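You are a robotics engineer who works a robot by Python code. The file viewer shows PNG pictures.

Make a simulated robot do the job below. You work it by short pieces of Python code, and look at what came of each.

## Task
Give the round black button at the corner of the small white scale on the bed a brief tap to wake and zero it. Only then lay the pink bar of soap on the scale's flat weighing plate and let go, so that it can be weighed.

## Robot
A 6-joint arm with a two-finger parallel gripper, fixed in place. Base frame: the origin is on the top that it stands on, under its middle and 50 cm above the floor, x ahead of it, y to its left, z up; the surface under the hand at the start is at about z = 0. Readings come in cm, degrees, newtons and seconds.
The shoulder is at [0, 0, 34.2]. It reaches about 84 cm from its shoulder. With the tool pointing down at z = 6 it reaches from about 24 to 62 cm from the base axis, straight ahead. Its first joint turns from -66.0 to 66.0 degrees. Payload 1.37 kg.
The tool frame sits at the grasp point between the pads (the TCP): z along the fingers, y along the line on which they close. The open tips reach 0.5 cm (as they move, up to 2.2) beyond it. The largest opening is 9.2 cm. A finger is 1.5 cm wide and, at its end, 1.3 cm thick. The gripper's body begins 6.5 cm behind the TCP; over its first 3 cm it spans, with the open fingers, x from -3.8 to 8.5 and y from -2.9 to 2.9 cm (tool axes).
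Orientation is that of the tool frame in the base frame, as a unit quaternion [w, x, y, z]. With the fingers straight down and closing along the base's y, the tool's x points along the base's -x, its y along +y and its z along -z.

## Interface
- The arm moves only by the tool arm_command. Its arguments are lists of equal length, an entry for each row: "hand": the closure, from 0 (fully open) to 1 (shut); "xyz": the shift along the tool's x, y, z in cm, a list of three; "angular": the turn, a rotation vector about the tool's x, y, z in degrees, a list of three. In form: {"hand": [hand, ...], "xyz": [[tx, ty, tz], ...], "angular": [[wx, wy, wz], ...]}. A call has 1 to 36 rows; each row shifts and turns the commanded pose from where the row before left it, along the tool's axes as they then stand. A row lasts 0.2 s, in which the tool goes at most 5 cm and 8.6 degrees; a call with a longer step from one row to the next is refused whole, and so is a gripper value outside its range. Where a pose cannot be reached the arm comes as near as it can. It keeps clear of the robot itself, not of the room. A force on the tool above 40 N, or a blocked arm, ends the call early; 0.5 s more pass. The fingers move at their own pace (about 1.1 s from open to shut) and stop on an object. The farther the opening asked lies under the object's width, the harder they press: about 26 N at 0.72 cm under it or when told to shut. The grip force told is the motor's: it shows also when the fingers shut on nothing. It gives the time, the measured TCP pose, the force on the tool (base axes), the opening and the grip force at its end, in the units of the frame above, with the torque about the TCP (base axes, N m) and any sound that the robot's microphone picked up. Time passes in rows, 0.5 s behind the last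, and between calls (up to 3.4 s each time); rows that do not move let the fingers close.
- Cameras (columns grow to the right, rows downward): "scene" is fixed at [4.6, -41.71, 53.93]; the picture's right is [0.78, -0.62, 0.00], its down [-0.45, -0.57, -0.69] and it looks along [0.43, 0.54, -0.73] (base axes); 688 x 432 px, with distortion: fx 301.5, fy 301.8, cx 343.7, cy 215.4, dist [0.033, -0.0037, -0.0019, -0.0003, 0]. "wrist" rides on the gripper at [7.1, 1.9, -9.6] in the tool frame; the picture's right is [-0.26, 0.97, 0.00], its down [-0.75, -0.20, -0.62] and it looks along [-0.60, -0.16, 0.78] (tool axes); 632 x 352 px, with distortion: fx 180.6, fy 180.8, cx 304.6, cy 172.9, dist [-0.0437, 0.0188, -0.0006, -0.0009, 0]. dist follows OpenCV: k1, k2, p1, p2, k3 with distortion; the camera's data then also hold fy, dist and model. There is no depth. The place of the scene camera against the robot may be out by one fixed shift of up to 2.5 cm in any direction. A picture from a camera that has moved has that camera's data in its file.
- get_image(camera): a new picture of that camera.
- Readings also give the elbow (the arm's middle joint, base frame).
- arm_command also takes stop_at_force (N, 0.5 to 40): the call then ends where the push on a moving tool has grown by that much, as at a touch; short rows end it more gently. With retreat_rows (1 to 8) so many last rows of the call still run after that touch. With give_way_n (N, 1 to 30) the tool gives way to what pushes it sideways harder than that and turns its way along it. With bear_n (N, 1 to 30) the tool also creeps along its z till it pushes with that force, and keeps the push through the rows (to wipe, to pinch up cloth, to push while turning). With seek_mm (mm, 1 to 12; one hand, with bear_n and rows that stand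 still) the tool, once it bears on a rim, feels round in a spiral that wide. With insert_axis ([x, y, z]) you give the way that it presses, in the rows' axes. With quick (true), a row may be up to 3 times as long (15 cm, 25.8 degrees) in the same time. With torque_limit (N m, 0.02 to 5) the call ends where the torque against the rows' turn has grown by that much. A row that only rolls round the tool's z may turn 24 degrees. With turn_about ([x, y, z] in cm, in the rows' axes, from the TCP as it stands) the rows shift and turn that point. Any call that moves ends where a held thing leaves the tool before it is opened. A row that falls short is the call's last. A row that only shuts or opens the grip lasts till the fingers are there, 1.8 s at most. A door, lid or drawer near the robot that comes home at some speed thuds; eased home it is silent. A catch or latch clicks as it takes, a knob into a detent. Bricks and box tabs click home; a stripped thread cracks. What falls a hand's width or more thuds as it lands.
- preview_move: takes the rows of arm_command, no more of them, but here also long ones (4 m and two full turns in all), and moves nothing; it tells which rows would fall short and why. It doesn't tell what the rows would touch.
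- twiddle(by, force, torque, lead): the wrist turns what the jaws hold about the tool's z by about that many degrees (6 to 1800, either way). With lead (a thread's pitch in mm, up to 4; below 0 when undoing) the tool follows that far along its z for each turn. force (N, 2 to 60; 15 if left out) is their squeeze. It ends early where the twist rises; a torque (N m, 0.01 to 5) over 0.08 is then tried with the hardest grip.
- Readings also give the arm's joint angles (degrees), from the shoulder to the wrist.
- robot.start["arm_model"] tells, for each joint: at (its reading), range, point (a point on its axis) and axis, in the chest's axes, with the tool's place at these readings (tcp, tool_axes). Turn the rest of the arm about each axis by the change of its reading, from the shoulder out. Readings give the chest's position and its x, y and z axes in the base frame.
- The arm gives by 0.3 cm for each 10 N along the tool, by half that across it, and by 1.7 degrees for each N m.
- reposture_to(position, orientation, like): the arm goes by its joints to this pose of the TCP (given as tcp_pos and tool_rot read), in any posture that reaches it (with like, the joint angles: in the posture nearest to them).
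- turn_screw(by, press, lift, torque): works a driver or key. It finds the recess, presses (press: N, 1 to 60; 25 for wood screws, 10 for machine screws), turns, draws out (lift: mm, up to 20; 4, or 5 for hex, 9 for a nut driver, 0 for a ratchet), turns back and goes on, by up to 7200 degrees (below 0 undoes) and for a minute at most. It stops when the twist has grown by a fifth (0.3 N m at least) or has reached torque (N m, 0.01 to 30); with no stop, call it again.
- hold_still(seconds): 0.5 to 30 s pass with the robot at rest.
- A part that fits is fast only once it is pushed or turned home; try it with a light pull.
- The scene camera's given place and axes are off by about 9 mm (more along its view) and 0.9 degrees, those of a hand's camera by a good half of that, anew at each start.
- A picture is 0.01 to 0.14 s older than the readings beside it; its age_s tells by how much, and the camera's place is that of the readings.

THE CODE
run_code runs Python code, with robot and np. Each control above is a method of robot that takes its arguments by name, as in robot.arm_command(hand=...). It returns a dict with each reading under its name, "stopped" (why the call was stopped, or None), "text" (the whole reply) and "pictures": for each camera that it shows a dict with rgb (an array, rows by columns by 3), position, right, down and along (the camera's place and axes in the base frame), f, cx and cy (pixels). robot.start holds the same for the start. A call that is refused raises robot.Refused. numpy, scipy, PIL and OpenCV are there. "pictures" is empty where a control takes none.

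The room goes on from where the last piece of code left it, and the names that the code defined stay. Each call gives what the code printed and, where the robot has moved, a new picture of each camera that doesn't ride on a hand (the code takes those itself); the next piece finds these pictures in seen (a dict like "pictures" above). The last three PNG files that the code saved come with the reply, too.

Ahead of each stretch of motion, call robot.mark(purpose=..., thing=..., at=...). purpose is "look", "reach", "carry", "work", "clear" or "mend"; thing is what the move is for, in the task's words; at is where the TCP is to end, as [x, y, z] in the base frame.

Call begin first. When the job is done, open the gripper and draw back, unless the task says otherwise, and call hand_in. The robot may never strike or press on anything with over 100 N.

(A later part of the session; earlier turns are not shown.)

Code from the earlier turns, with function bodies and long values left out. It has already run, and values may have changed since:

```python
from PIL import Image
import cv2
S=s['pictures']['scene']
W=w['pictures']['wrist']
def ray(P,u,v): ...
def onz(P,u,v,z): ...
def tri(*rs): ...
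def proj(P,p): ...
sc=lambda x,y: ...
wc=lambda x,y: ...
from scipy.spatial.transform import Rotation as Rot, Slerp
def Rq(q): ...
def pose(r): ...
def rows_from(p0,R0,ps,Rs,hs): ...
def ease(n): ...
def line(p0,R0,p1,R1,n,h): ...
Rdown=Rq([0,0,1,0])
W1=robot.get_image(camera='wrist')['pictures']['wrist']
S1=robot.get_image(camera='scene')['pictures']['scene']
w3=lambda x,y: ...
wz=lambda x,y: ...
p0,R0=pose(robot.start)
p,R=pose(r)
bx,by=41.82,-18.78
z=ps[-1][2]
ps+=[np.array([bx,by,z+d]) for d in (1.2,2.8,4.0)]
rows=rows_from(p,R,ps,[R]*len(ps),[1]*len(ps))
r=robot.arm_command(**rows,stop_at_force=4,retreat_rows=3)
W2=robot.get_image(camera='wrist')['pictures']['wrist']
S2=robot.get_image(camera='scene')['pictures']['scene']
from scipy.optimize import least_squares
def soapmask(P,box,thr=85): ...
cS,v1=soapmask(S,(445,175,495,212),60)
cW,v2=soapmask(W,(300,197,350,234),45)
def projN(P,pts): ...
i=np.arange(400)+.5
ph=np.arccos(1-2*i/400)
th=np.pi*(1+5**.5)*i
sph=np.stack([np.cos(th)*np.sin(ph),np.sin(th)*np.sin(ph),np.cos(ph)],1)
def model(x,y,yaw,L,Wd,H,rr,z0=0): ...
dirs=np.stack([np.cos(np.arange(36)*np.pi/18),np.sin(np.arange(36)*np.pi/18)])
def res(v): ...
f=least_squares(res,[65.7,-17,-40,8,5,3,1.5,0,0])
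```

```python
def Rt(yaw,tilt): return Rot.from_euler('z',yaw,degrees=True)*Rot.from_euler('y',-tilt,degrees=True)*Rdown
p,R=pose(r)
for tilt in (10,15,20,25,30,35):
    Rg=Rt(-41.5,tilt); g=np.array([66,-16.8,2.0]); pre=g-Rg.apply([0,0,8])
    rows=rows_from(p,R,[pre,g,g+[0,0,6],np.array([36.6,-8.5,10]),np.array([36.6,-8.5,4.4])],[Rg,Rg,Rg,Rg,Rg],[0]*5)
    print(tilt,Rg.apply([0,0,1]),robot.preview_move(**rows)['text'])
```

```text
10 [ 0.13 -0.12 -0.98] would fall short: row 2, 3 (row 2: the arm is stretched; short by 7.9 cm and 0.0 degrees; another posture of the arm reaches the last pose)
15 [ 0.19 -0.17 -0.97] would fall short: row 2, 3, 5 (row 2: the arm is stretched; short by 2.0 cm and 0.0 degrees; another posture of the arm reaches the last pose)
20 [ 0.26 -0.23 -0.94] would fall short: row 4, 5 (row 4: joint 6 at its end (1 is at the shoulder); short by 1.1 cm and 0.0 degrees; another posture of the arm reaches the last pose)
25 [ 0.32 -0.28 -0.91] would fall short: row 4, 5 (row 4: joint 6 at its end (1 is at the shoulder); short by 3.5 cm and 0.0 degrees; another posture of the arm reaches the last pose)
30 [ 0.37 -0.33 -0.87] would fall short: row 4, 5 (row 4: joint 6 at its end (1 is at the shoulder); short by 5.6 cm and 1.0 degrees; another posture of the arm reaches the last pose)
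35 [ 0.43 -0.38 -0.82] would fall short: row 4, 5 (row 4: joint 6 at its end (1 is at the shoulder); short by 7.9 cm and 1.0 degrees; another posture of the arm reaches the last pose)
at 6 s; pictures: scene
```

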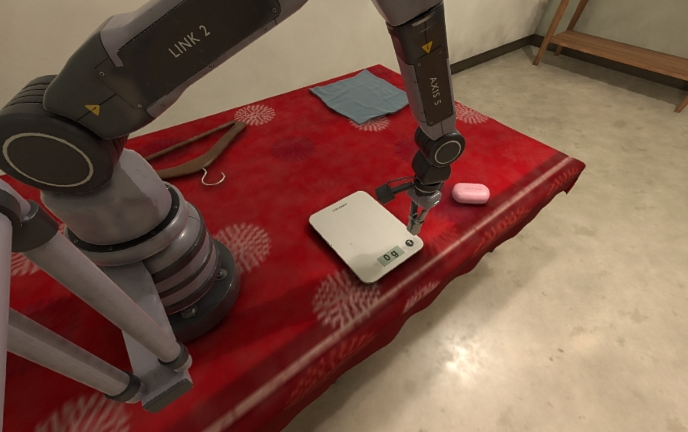

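```python
am=robot.start['arm_model']; chest=np.array(robot.start['chest position'])
def fk(q):
    p=np.array(am['tcp']); R=Rot.from_matrix(np.array(am['tool_axes']).T)
    for j in (6,5,4,3,1,0):
        a=np.array(am['axis'][j]);a/=np.linalg.norm(a); Rj=Rot.from_rotvec(a*(q[j]-am['at'][j]),degrees=True); c=np.array(am['point'][j])
        p=Rj.apply(p-c)+c; R=Rj*R
    return p+chest,R
def ik(p,R,q0):
    idx=[0,1,3,4,5,6]
    def e(v):
        q=np.zeros(7);q[idx]=v;a,B=fk(q);return np.r_[a-p,(B*R.inv()).as_rotvec()*20,1e-4*(v-np.array(q0)[idx])]
    f=least_squares(e,np.array(q0)[idx],method='lm');q=np.zeros(7);q[idx]=f.x;return q,np.linalg.norm(f.fun[:6])
q0=np.array(r['joint angles']);print(fk(q0)[0])
for tilt in (20,23):
  g=np.array([66,-16.8,2.3]); qg,e=ik(g,Rt(-41.5,tilt),q0); print('tilt',tilt,qg,e)
  for yaw in (-41.5,-13,15,40,-70):
    q=qg;print(' yaw',yaw)
    for t in np.linspace(0,1,11):
        q,e=ik(g+[0,0,5]+t*(np.array([37,-9,8])-g-[0,0,5]),Rt(-41.5+(yaw+41.5)*min(1,t*2),tilt),q)
        if round(t*10)%2==0: print('   ',q,round(e,2))
    print('   ',ik(np.array([37,-9,4.4]),Rt(yaw,tilt),q))
```

```text
[ 41.87 -18.56   8.05]
tilt 20 [ 11.52  91.17   0.    25.47 -13.6   46.67  37.88] 1.7513306216167294e-05
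 yaw -41.5
    [ 11.52  82.52   0.    35.04 -13.81  45.78  38.18] 0.0
    [ 11.15  69.51   0.    66.74 -21.61  28.    48.1 ] 0.0
    [ 10.68  62.09   0.    86.63 -36.52  17.13  64.56] 0.0
    [ 10.08  56.81   0.   102.78 -73.16  10.74 102.73] 0.0
    [   9.3    53.09    0.    116.96 -123.98   12.69  155.26] 0.0
    [   8.23   50.94    0.    129.9  -147.98   20.71  181.33] 0.0
    (array([   8.23,   57.41,    0.  ,  127.67, -153.01,   24.4 ,  186.77]), np.float64(1.0001521223141477e-06))
 yaw -13
    [ 11.52  82.52   0.    35.04 -13.81  45.78  38.18] 0.0
    [ 12.38  68.73   0.    68.77 -14.8   24.09  30.27] 0.0
    [ 13.54  61.3    0.    88.97 -10.27   9.96  14.96] 0.0
    [ 14.2   56.22   0.   104.89 -20.07  -1.18  18.93] 0.0
    [ 14.07  52.7    0.   118.92  -1.79 -11.63   0.75] 0.0
    [ 13.88  50.81   0.   131.79  -0.77 -22.6   -0.12] 0.0
    (array([ 13.88,  57.4 ,   0.  , 129.52,  -0.65, -26.92,  -0.24]), np.float64(2.9301059942074483e-07))
 yaw 15
    [ 11.52  82.52   0.    35.04 -13.81  45.78  38.18] 0.0
    [13.69 68.37  0.   69.72 -4.77 22.05  9.32] 0.0
    [ 16.49  61.62   0.    88.02  30.79  13.33 -49.17] 0.0
    [  18.2    56.88    0.    102.56   71.63   11.38 -102.88] 0.0
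    [  18.68   53.13    0.    116.79  121.35   12.84 -154.06] 0.0
    [  19.35   50.95    0.    129.79  146.73   20.61 -181.15] 0.0
    (array([  19.35,   57.41,    0.  ,  127.55,  151.95,   24.26, -186.8 ]), np.float64(1.0484424578500877e-06))
 yaw 40
    [ 11.52  82.52   0.    35.04 -13.81  45.78  38.18] 0.0
    [ 14.88  68.38   0.    69.69   5.41  22.11 -10.64] 0.0
    [ 18.73  62.83   0.    84.5   38.05  21.98 -76.63] 0.0
    [  20.67   58.48    0.     97.18   51.8    22.3  -108.75] 0.0
    [  21.5    54.21    0.    111.95   77.53   17.93 -136.9 ] 0.0
    [  22.61   51.44    0.    125.26  108.72   18.71 -170.82] 0.0
    (array([  22.61,   57.63,    0.  ,  123.1 ,  119.13,   20.35, -181.85]), np.float64(2.9335152070469482e-06))
 yaw -70
    [ 11.52  82.52   0.    35.04 -13.81  45.78  38.18] 0.0
    [ 10.08  70.71   0.    63.65 -25.1   33.24  62.44] 0.0
    [  8.54  63.99   0.    81.21 -36.78  28.18  87.46] 0.0
    [  7.29  58.65   0.    96.65 -50.55  23.19 109.4 ] 0.0
    [  6.14  54.34   0.   111.4  -74.47  18.58 136.08] 0.0
    [   4.61   51.53    0.    124.67 -104.41   18.72  169.19] 0.0
    (array([   4.61,   57.68,    0.  ,  122.53, -115.14,   20.08,  180.56]), np.float64(3.113649162174363e-06))
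tilt 23 [ 11.08  88.12   0.    33.54 -18.07  39.65  42.49] 9.280946969958843e-06
 yaw -41.5
    [ 11.08  80.4    0.    40.91 -17.94  39.99  42.32] 0.0
    [ 10.65  68.81   0.    69.57 -29.07  24.36  55.66] 0.0
    [ 10.12  61.79   0.    88.78 -51.55  15.06  79.88] 0.0
    [  9.43  56.79   0.   104.59 -95.53  12.03 125.62] 0.0
    [   8.53   53.34    0.    118.55 -132.51   16.76  164.59] 0.0
    [   7.29   51.51    0.    131.33 -149.21   25.4   183.75] 0.0
    (array([   7.29,   58.07,    0.  ,  128.98, -153.16,   29.09,  188.18]), np.float64(7.233576087767218e-07))
 yaw -13
    [ 11.08  80.4    0.    40.91 -17.94  39.99  42.32] 0.0
    [ 12.08  67.97   0.    71.81 -21.28  19.47  36.84] 0.0
    [ 13.44  60.92   0.    91.43 -23.53   5.16  28.28] 0.0
    [ 14.23  56.15   0.   107.01  -4.43  -6.18   3.27] 0.0
    [ 14.1   52.94   0.   120.81  -1.47 -16.76   0.39] 0.0
    [ 13.91  51.43   0.   133.53  -0.74 -27.95  -0.18] 0.0
    (array([ 13.91,  58.14,   0.  , 131.12,  -0.65, -32.26,  -0.28]), np.float64(3.073084137600746e-07))
 yaw 15
    [ 11.08  80.4    0.    40.91 -17.94  39.99  42.32] 0.0
    [13.59 67.58  0.   72.87 -7.22 16.77 11.79] 0.0
    [ 16.87  61.28   0.    90.35  49.89  10.34 -68.49] 0.0
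    [  18.88   56.87    0.    104.33   92.72   12.6  -124.51] 0.0
    [  19.48   53.38    0.    118.36  130.09   16.82 -163.63] 0.0
    [  20.31   51.52    0.    131.2   148.02   25.26 -183.65] 0.0
    (array([  20.31,   58.07,    0.  ,  128.85,  152.12,   28.91, -188.26]), np.float64(7.54491631928174e-07))
 yaw 40
    [ 11.08  80.4    0.    40.91 -17.94  39.99  42.32] 0.0
    [ 14.98  67.59   0.    72.84   8.19  16.85 -13.45] 0.0
    [ 19.45  62.61   0.    86.37  49.26  20.65 -88.17] 0.0
    [  21.7    58.64    0.     98.2    60.84   23.2  -118.42] 0.0
    [  22.68   54.54    0.    112.79   85.55   20.38 -145.96] 0.0
    [  24.02   51.97    0.    125.97  111.44   22.18 -175.09] 0.0
    (array([  24.02,   58.21,    0.  ,  123.72,  119.9 ,   23.91, -184.27]), np.float64(2.0543704101028702e-06))
 yaw -70
    [ 11.08  80.4    0.    40.91 -17.94  39.99  42.32] 0.0
    [  9.42  70.12   0.    66.15 -31.94  30.56  69.34] 0.0
    [  7.68  63.89   0.    82.64 -44.84  27.57  95.8 ] 0.0
    [  6.25  58.82   0.    97.59 -59.07  24.12 118.54] 0.0
    [  4.94  54.68   0.   112.17 -82.15  20.96 144.8 ] 0.0
    [   3.18   52.06    0.    125.3  -107.22   22.08  173.54] 0.0
    (array([   3.18,   58.25,    0.  ,  123.06, -115.98,   23.54,  183.05]), np.float64(2.191330499703322e-06))
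at 6 s; pictures: none, as the robot has not moved
```

```python
p,R=pose(r)
Rg=Rt(-41.5,21); g=np.array([66,-16.8,2.3]); pre=g-Rg.apply([0,0,6.5])
n=13; s=ease(n); sl=Slerp([0,1],Rot.concatenate([R,Rg]))
ps=[p+(pre-p)*t+np.array([0,0,3.0*np.sin(np.pi*t)]) for t in s]
rows=rows_from(p,R,ps,[sl(min(t,1)) for t in s],[1]+[0]*(n-1))
pv=robot.preview_move(**rows)['text'];print(pv)
if 'every row' in pv:
    robot.mark(purpose='reach',thing='pink bar of soap',at=pre.tolist())
    r=robot.arm_command(**rows); print(r['text'],pre)
    W3=robot.get_image(camera='wrist')['pictures']['wrist']; S3=robot.get_image(camera='scene')['pictures']['scene']
    Image.fromarray(W3['rgb']).resize((1896,1056),Image.BICUBIC).save('w.png')
    Image.fromarray(S3['rgb']).crop((390,110,540,230)).resize((1200,960),Image.LANCZOS).save('s.png')
```

```text
every row is in reach
t: 9.5
tcp_pos: [64.21, -15.44, 8.43]
tool_rot: [0.171, 0.349, 0.919, -0.064]
wrist_force: [1.0, -0.3, 0.3]
ft_torque: [-0.02, -0.01, 0.03]
finger_gap: 9.17
finger_force: 0.0
joint angles: [10.4, 75.1, 0.0, 50.6, -17.5, 37.4, 43.6]
elbow: [34.8, -6.34, 40.46]
joints allow a turn about the tool's z of: [130.0, -210.0]
chest position: [-0.02, 0.04, 34.21]
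chest axes: [[1.0, 0.0, 0.0], [0.0, 1.0, 0.0], [0.0, 0.0, 1.0]] [ 64.26 -15.26   8.37]
at 9 s; pictures: scene, w.png, s.png
```

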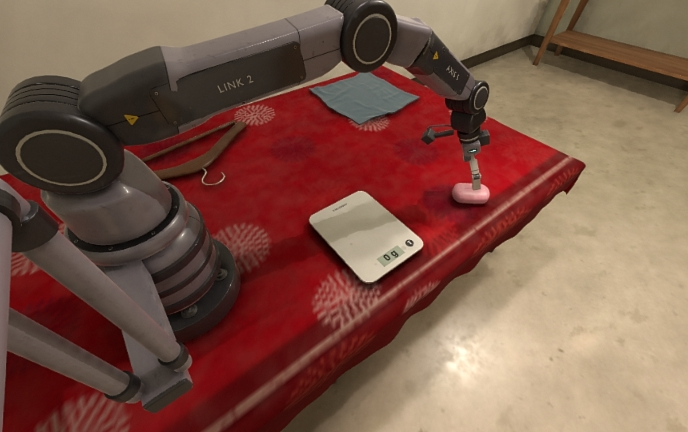

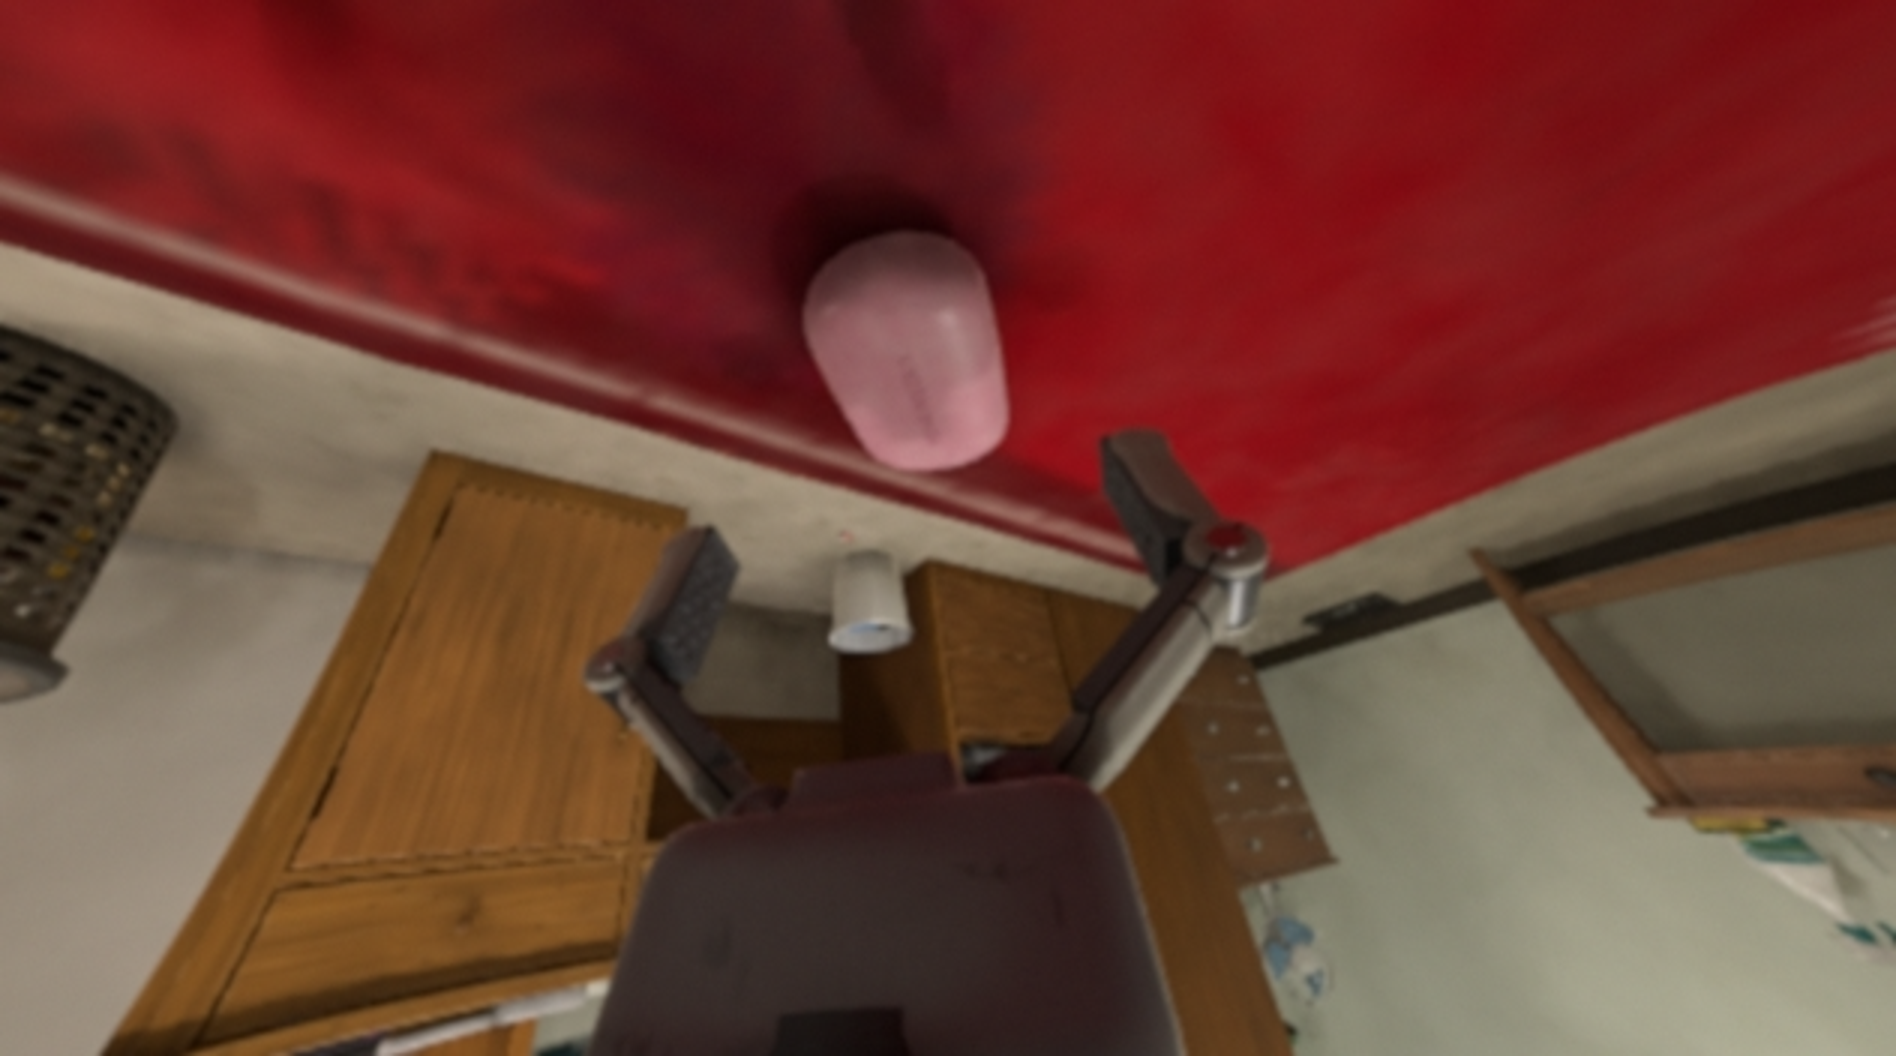

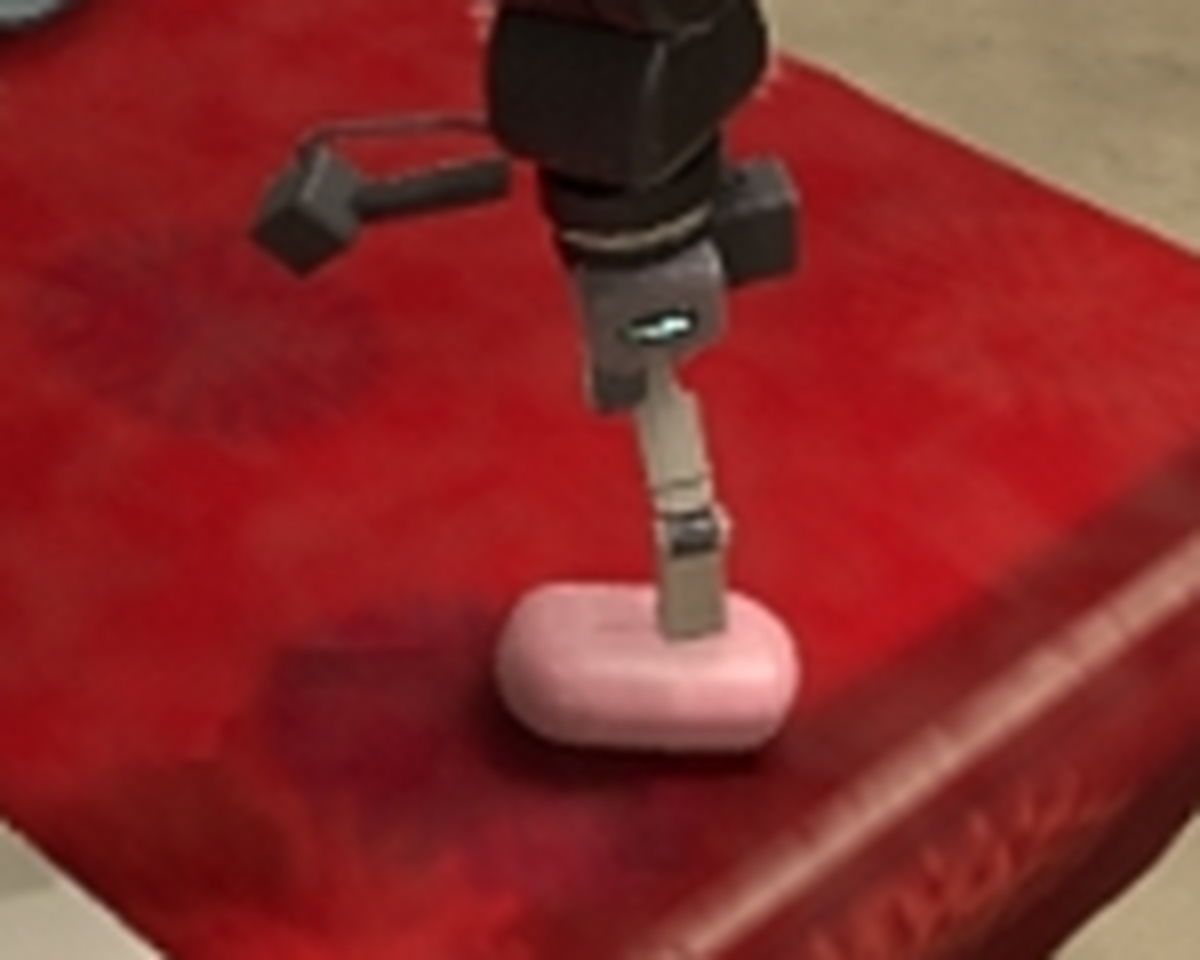

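```python
c3=np.array([w3(*a) for a in [(905,230),(935,233),(960,243),(980,268),(992,305),(1003,360),(1009,410),(1005,436),(985,457),(955,467),(920,471),(890,467),(868,452),(848,422),(820,370),(805,330),(805,300),(818,272),(845,248),(875,235)]])
def res(v):
    m=model(*v[:7],z0=v[9])
    return np.r_[(projN(S,m+[v[7],v[8],0])@dirs).max(0)-(cS@dirs).max(0)+.3,0.5*((projN(W,m)@dirs).max(0)-(cW@dirs).max(0)+.3),(projN(W3,m)@dirs).max(0)-(c3@dirs).max(0),v[9]*1.0]
f=least_squares(res,[65.7,-17,-40,8,5,3,1.5,0,0,0]); print(f.x,np.std(f.fun))
p,R=pose(r)
print(R.inv().apply(np.array([f.x[0],f.x[1],f.x[9]+f.x[5]/2])-p))
for t in [(0.75,4.6,.5),(0.75,-4.6,.5),(0,-5.7,.5)]:
    q=p+R.apply(t); print(t,(proj(W3,q)+.5)*3,(proj(S3,q)+.5-[390,110])*8)
```

```text
[ 66.11 -16.82 -40.62   8.86   5.42   3.49   2.26  -0.46  -0.11  -0.03] 0.5080749970543714
[0.23 0.21 7.1 ]
(0.75, 4.6, 0.5) [1113.94  426.48] [587.77 415.51]
(0.75, -4.6, 0.5) [718.47 517.78] [656.14 608.82]
(0, -5.7, 0.5) [693.46 549.64] [693.38 627.94]
at 9 s; pictures: none, as the robot has not moved
```

```python
p,R=pose(r)
Rg=Rt(-41,21); g=np.array([65.95,-16.5,2.15])
rows=line(p,R,g,Rg,6,0.0)
rows['hand']+=[0.55];rows['xyz']+=[[0,0,0]];rows['angular']+=[[0,0,0]]
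pv=robot.preview_move(**rows)['text'];print(pv)
if 'every row' in pv:
    robot.mark(purpose='reach',thing='pink bar of soap',at=g.tolist())
    r=robot.arm_command(**rows); print(r['text'])
    W4=robot.get_image(camera='wrist')['pictures']['wrist']; S4=robot.get_image(camera='scene')['pictures']['scene']
    Image.fromarray(W4['rgb']).resize((1896,1056),Image.BICUBIC).save('w.png')
    Image.fromarray(S4['rgb']).crop((390,110,540,230)).resize((1200,960),Image.LANCZOS).save('s.png')
```

```text
every row is in reach
t: 12.5
tcp_pos: [66.16, -16.54, 2.19]
tool_rot: [0.17, 0.344, 0.921, -0.063]
wrist_force: [-0.8, 0.8, 1.3]
ft_torque: [0.03, -0.03, -0.03]
finger_gap: 5.41
finger_force: 25.9
joint angles: [11.1, 90.4, 0.0, 27.7, -14.6, 44.4, 38.7]
elbow: [35.25, -6.76, 30.81]
joints allow a turn about the tool's z of: [130.0, -210.0]
chest position: [-0.02, 0.04, 34.21]
chest axes: [[1.0, 0.0, 0.0], [0.0, 1.0, 0.0], [0.0, 0.0, 1.0]]
at 13 s; pictures: scene, w.png, s.png
```

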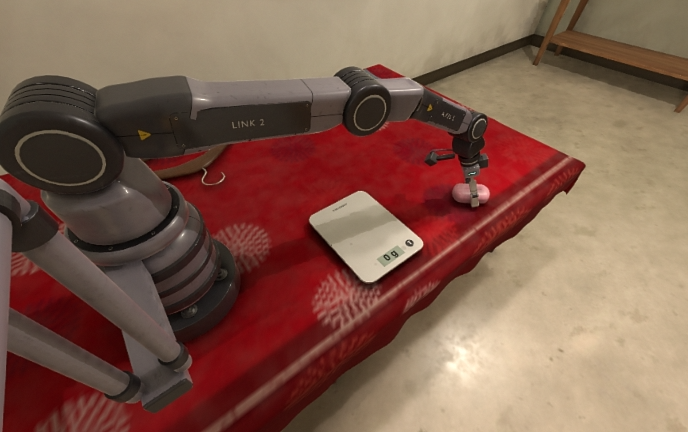

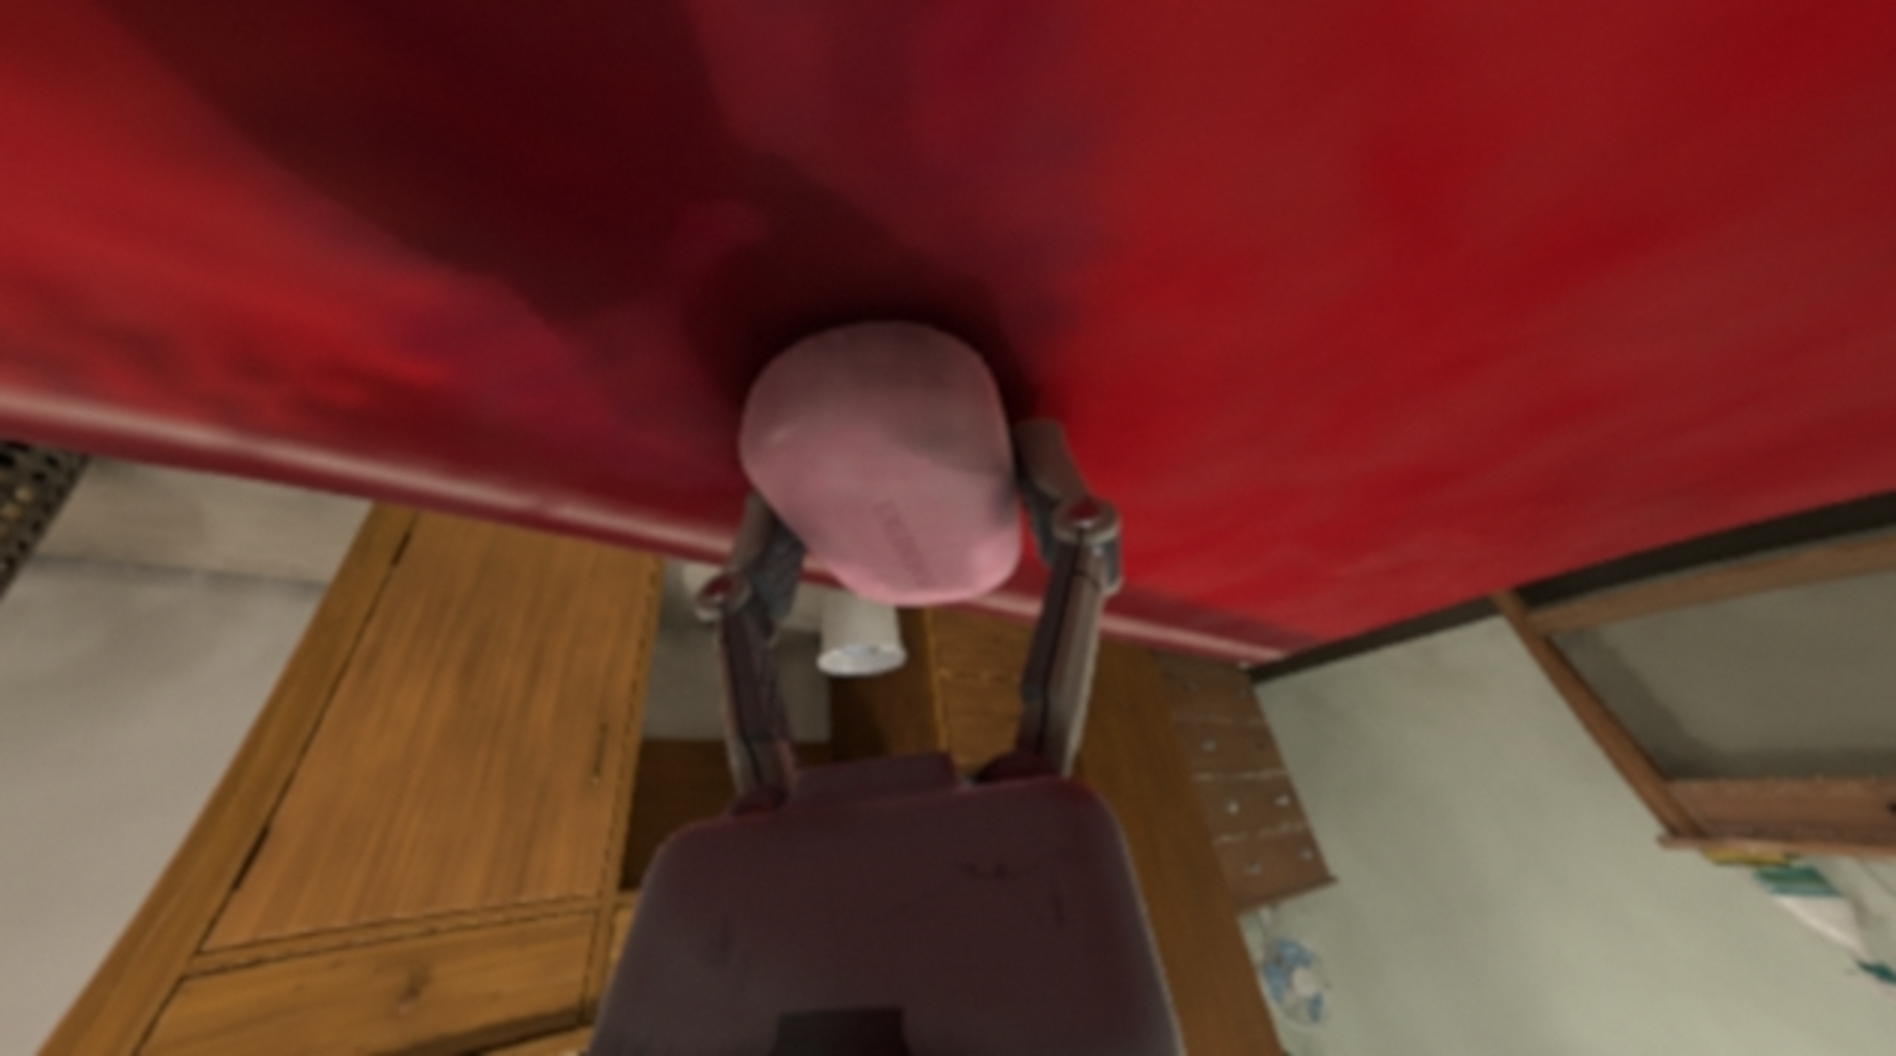

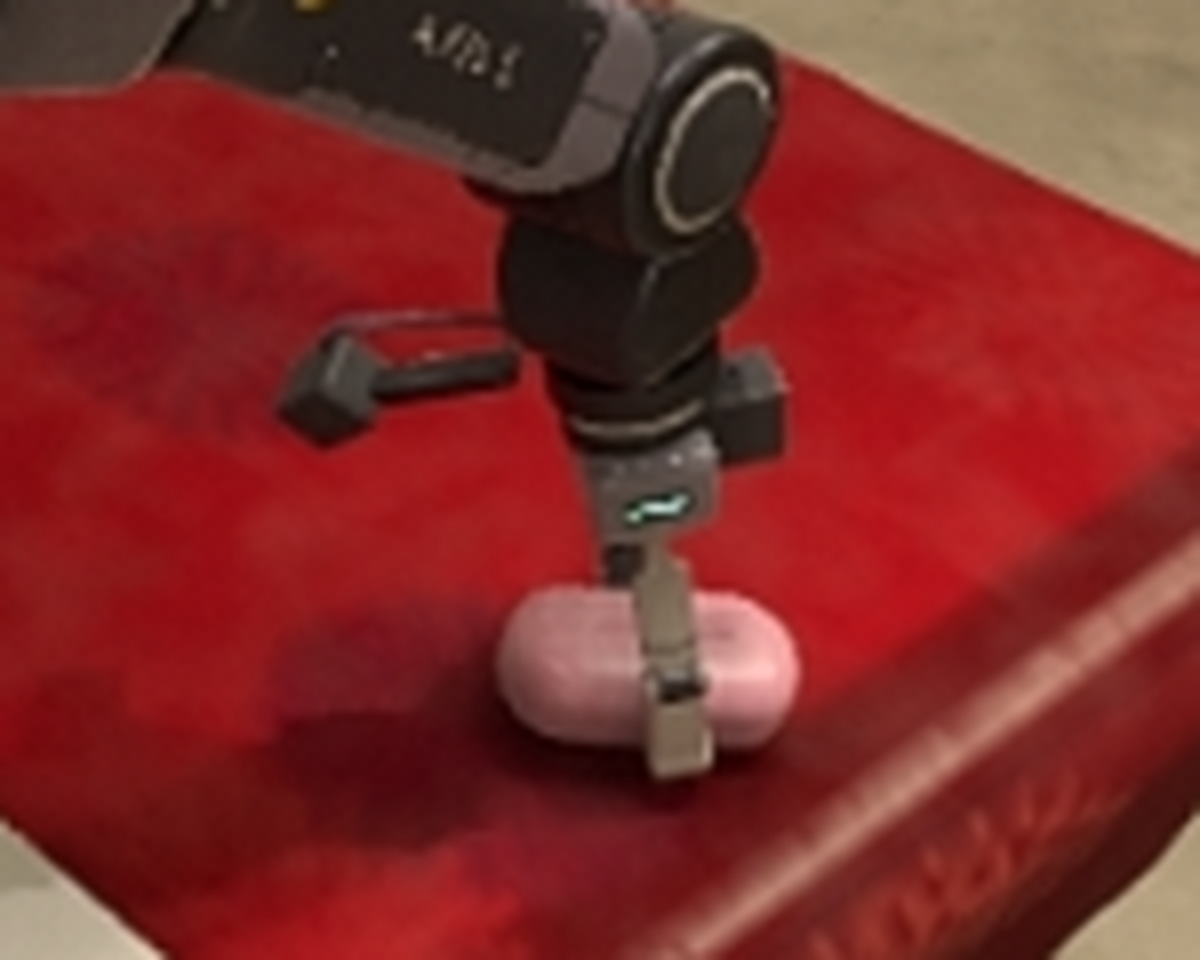

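```python
p,R=pose(r)
az=np.degrees(np.arctan2(p[1],p[0])); u=np.array([np.cos(np.radians(az)),np.sin(np.radians(az)),0])
end=u*37.8+[0,0,5.9]
P0,P1,P2,P3=p,p+[0,0,9]-u*1.0,end+[0,0,5.5]+u*3,end
n=18; s=ease(n)
ps=[(1-t)**3*P0+3*(1-t)**2*t*P1+3*(1-t)*t*t*P2+t**3*P3 for t in s]
Re=Rt(az,21); sl=Slerp([0,1],Rot.concatenate([R,Re]))
sm=lambda x:(lambda y:y*y*(3-2*y))(np.clip(x,0,1))
Rs=[sl(sm((t-0.04)/0.42)) for t in s]
q=np.array(r['joint angles'])
for a,b in zip(ps,Rs):
    q,e=ik(a,b,q);print(a,q)
rows=rows_from(p,R,ps,Rs,[0.55]*n)
print(np.linalg.norm(rows['xyz'],axis=1).max(),np.linalg.norm(rows['angular'],axis=1).max())
pv=robot.preview_move(**rows_from(p,R,ps+[end-[0,0,2]],Rs+[Re],[0.55]*(n+1)))['text'];print(pv)
if 'every row' in pv:
    robot.mark(purpose='carry',thing='pink bar of soap',at=end.tolist())
    r=robot.arm_command(**rows); print(r['text'])
    W5=robot.get_image(camera='wrist')['pictures']['wrist']; S5=robot.get_image(camera='scene')['pictures']['scene']
    Image.fromarray(W5['rgb']).resize((1896,1056),Image.BICUBIC).save('w.png')
    Image.fromarray(S5['rgb']).crop((290,150,520,300)).resize((1380,900),Image.LANCZOS).save('s.png')
```

```text
[ 66.   -16.5    3.02] [ 11.19  88.21   0.    31.14 -14.92  43.26  39.11]
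[ 65.6  -16.4    3.97] [ 11.21  85.     0.    36.71 -15.43  40.89  39.5 ]
[ 64.89 -16.22   4.99] [ 11.37  81.02   0.    44.05 -15.61  37.18  38.21]
[ 63.77 -15.94   6.03] [ 11.71  76.59   0.    52.56 -15.13  32.37  34.63]
[ 62.21 -15.55   7.01] [ 12.23  72.02   0.    61.67 -13.58  26.88  28.43]
[ 60.2  -15.05   7.9 ] [ 12.89  67.57   0.    70.9  -10.48  21.21  19.75]
[ 57.78 -14.45   8.63] [13.56 63.42  0.   79.96 -5.79 15.76  9.68]
[ 55.05 -13.76   9.16] [14.02 59.7   0.   88.73 -0.88 10.58  1.27]
[ 52.14 -13.04   9.48] [14.08 56.49  0.   97.09  0.11  5.41 -0.16]
[ 49.2  -12.3    9.58] [ 14.08  53.94   0.   104.86   3.36   0.2   -3.41]
[ 46.39 -11.6    9.47] [ 14.09  52.15   0.   111.79  -0.15  -4.93   0.1 ]
[ 43.84 -10.96   9.18] [ 14.09  51.14   0.   117.7   -0.09  -9.84   0.03]
[ 41.65 -10.41   8.74] [ 14.09  50.87   0.   122.5   -0.06 -14.37   0.01]
[39.88 -9.97  8.19] [ 14.1   51.21   0.   126.16  -0.05 -18.37  -0.01]
[38.55 -9.64  7.59] [ 14.1   51.96   0.   128.75  -0.05 -21.71  -0.02]
[37.61 -9.4   6.98] [ 14.1   52.94   0.   130.39  -0.05 -24.33  -0.02]
[37.01 -9.25  6.4 ] [ 14.1   53.96   0.   131.3   -0.04 -26.26  -0.02]
[36.67 -9.17  5.9 ] [ 14.1   54.89   0.   131.69  -0.04 -27.58  -0.03]
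3.0315330843435717 6.041706220398895
every row is in reach
t: 16.4
tcp_pos: [36.58, -9.11, 5.86]
tool_rot: [0.181, 0.12, 0.976, -0.021]
wrist_force: [-0.6, 0.1, -1.0]
ft_torque: [-0.02, -0.01, -0.01]
finger_gap: 5.41
finger_force: 25.8
joint angles: [14.1, 54.7, 0.0, 132.0, 0.0, -27.6, 0.0]
elbow: [30.27, -7.76, 52.39]
joints allow a turn about the tool's z of: [170.0, -170.0]
chest position: [-0.02, 0.04, 34.21]
chest axes: [[1.0, 0.0, 0.0], [0.0, 1.0, 0.0], [0.0, 0.0, 1.0]]
at 16 s; pictures: scene, w.png, s.png
```

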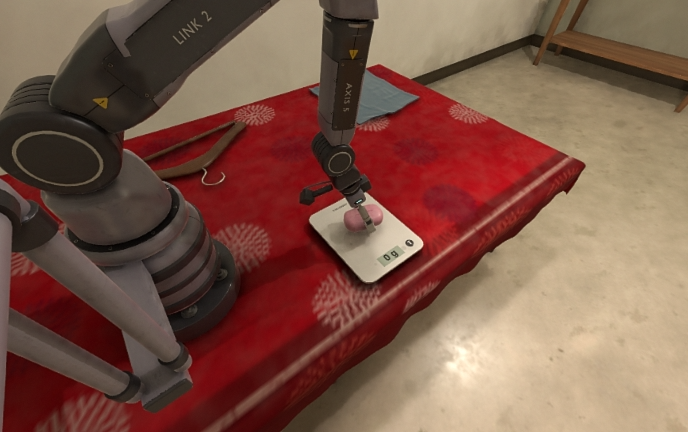

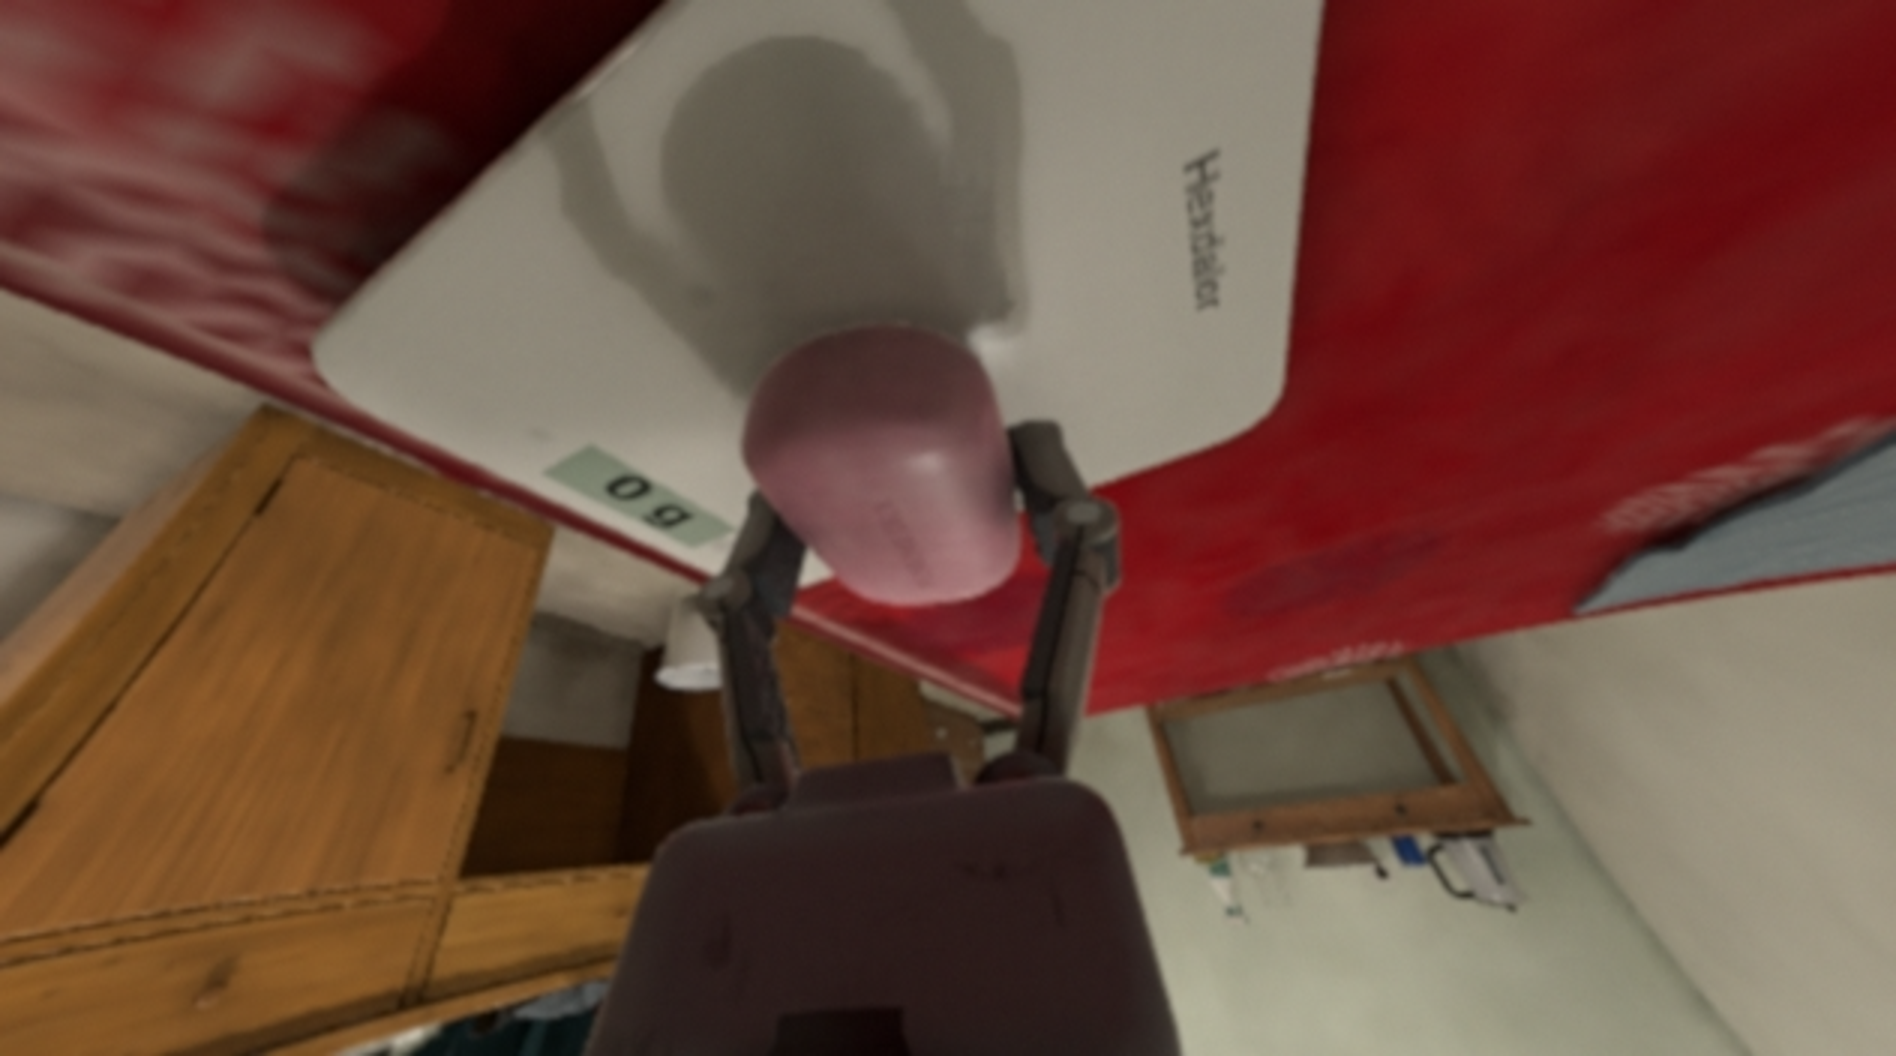

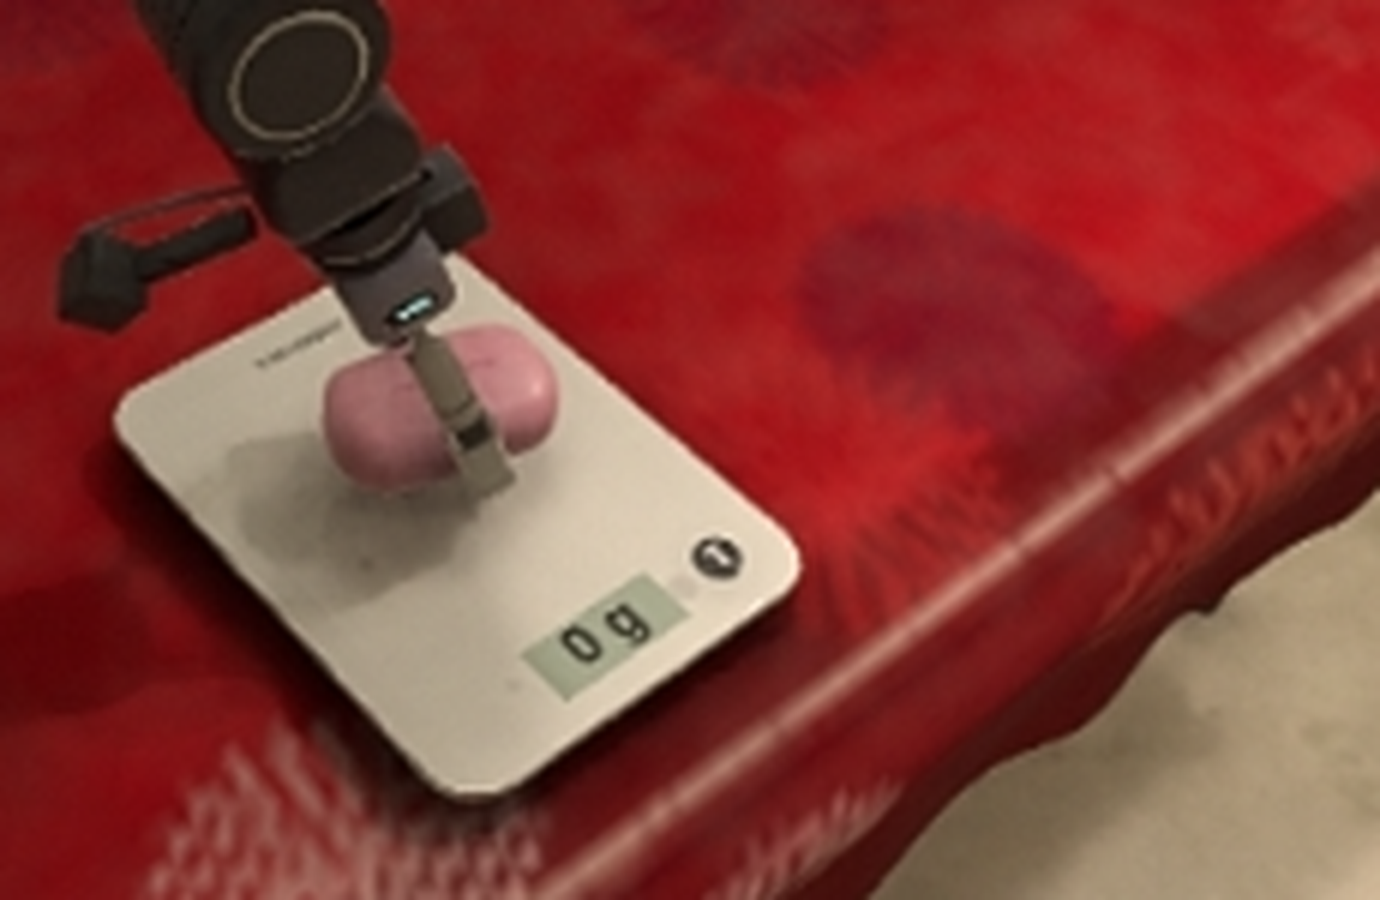

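```python
p,R=pose(r)
dz=np.cumsum([0.4,0.4,0.3]+[0.15]*10)
rows=rows_from(p,R,[p-[0,0,d] for d in dz],[R]*len(dz),[0.55]*len(dz))
robot.mark(purpose='carry',thing='pink bar of soap',at=[p[0],p[1],4.2])
r=robot.arm_command(**rows,stop_at_force=2.5); print(r['text'],r['stopped'])
S6=robot.get_image(camera='scene')['pictures']['scene']
Image.fromarray(S6['rgb']).crop((290,150,520,300)).resize((1380,900),Image.LANCZOS).save('s.png')
```

```text
t: 18.9
tcp_pos: [36.62, -9.31, 3.9]
tool_rot: [0.181, 0.12, 0.976, -0.021]
wrist_force: [0.5, -0.3, 0.4]
ft_torque: [-0.04, -0.01, 0.0]
finger_gap: 5.41
finger_force: 25.9
joint angles: [14.3, 58.4, 0.0, 130.6, -0.1, -29.8, 0.0]
elbow: [31.37, -7.77, 50.32]
joints allow a turn about the tool's z of: [170.0, -170.0]
chest position: [-0.02, 0.04, 34.21]
chest axes: [[1.0, 0.0, 0.0], [0.0, 1.0, 0.0], [0.0, 0.0, 1.0]]
stopped in row 10: the force on the tool changed by as much as was asked; the commanded pose now lies on the row's line, as far along as the tool got stopped in row 10: the force on the tool changed by as much as was asked; the commanded pose now lies on the row's line, as far along as the tool got
at 19 s; pictures: scene, s.png
```

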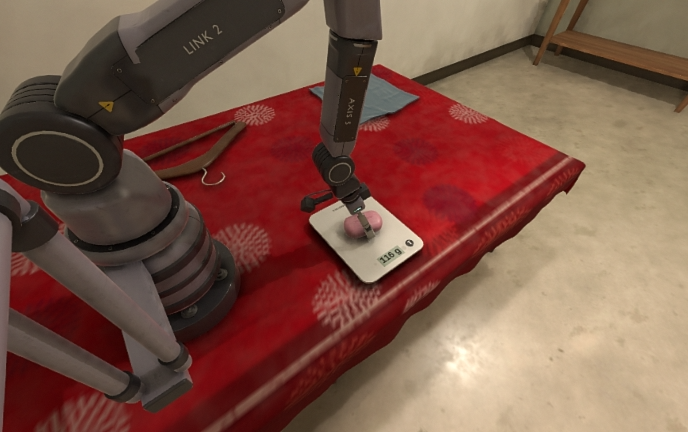

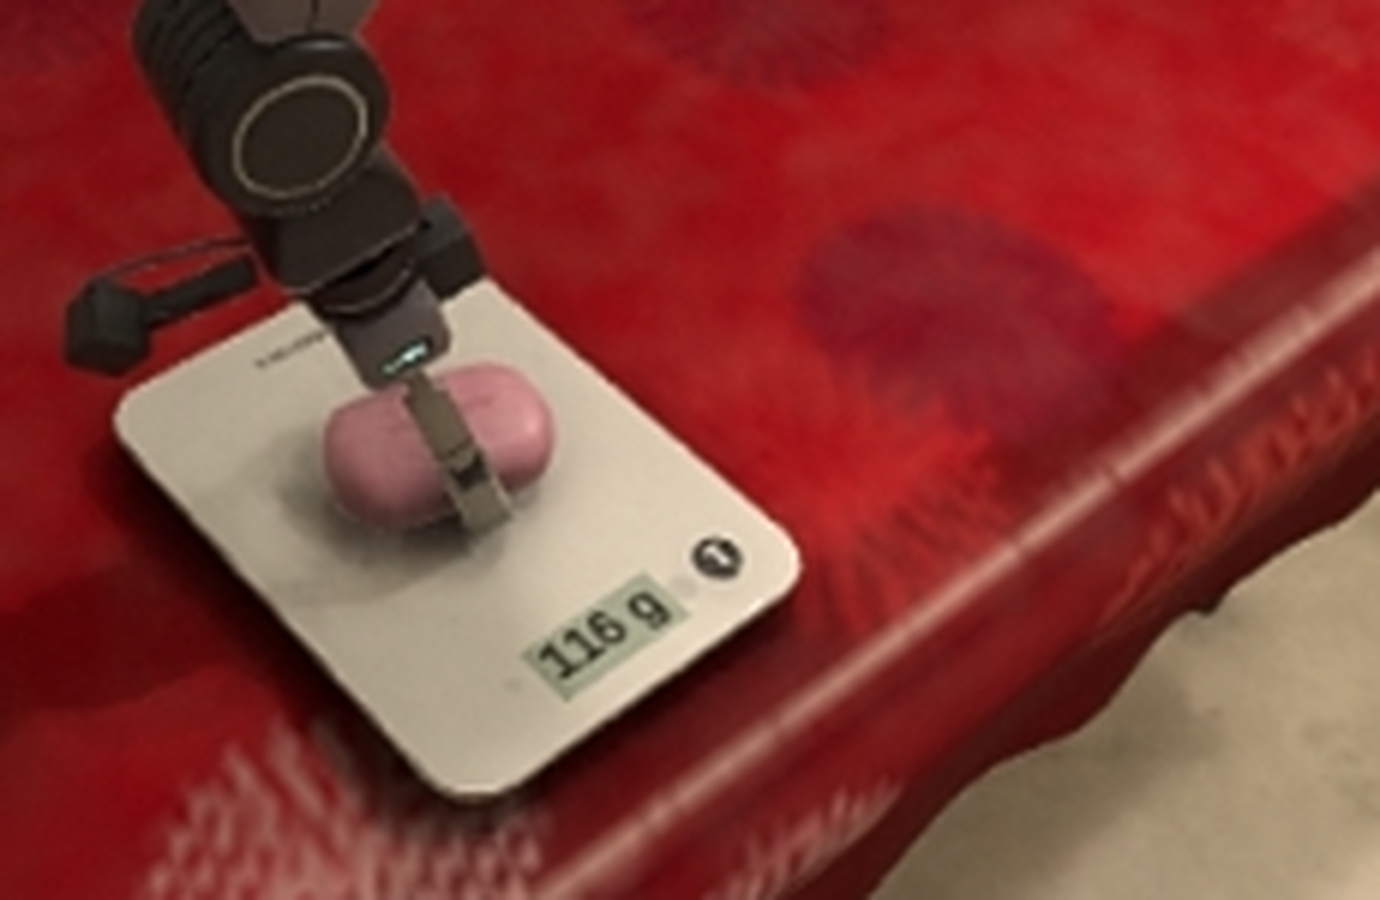

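```python
p,R=pose(r)
end=p+[0,0,14]-u*1.5
rows=line(p,R,end,R,7,0.0)
rows={'hand':[0.0]+rows['hand'],'xyz':[[0,0,0]]+rows['xyz'],'angular':[[0,0,0]]+rows['angular']}
pv=robot.preview_move(**rows)['text'];print(pv)
if 'every row' in pv:
    robot.mark(purpose='clear',thing='pink bar of soap',at=end.tolist())
    r=robot.arm_command(**rows); print(r['text'])
    W7=robot.get_image(camera='wrist')['pictures']['wrist']; S7=robot.get_image(camera='scene')['pictures']['scene']
    Image.fromarray(W7['rgb']).resize((1264,704),Image.BICUBIC).save('w.png')
    Image.fromarray(S7['rgb']).crop((290,150,520,300)).resize((1380,900),Image.LANCZOS).save('s.png')
```

```text
every row is in reach
t: 21.6
tcp_pos: [35.11, -8.7, 18.1]
tool_rot: [0.181, 0.12, 0.976, -0.021]
wrist_force: [0.5, 0.2, 0.4]
ft_torque: [0.02, -0.01, 0.01]
finger_gap: 9.2
finger_force: 0.1
joint angles: [14.0, 31.2, 0.0, 138.4, 0.1, -10.4, 0.0]
elbow: [20.43, -5.08, 63.11]
joints allow a turn about the tool's z of: [170.0, -170.0]
chest position: [-0.02, 0.04, 34.21]
chest axes: [[1.0, 0.0, 0.0], [0.0, 1.0, 0.0], [0.0, 0.0, 1.0]]
at 22 s; pictures: scene, w.png, s.png
```

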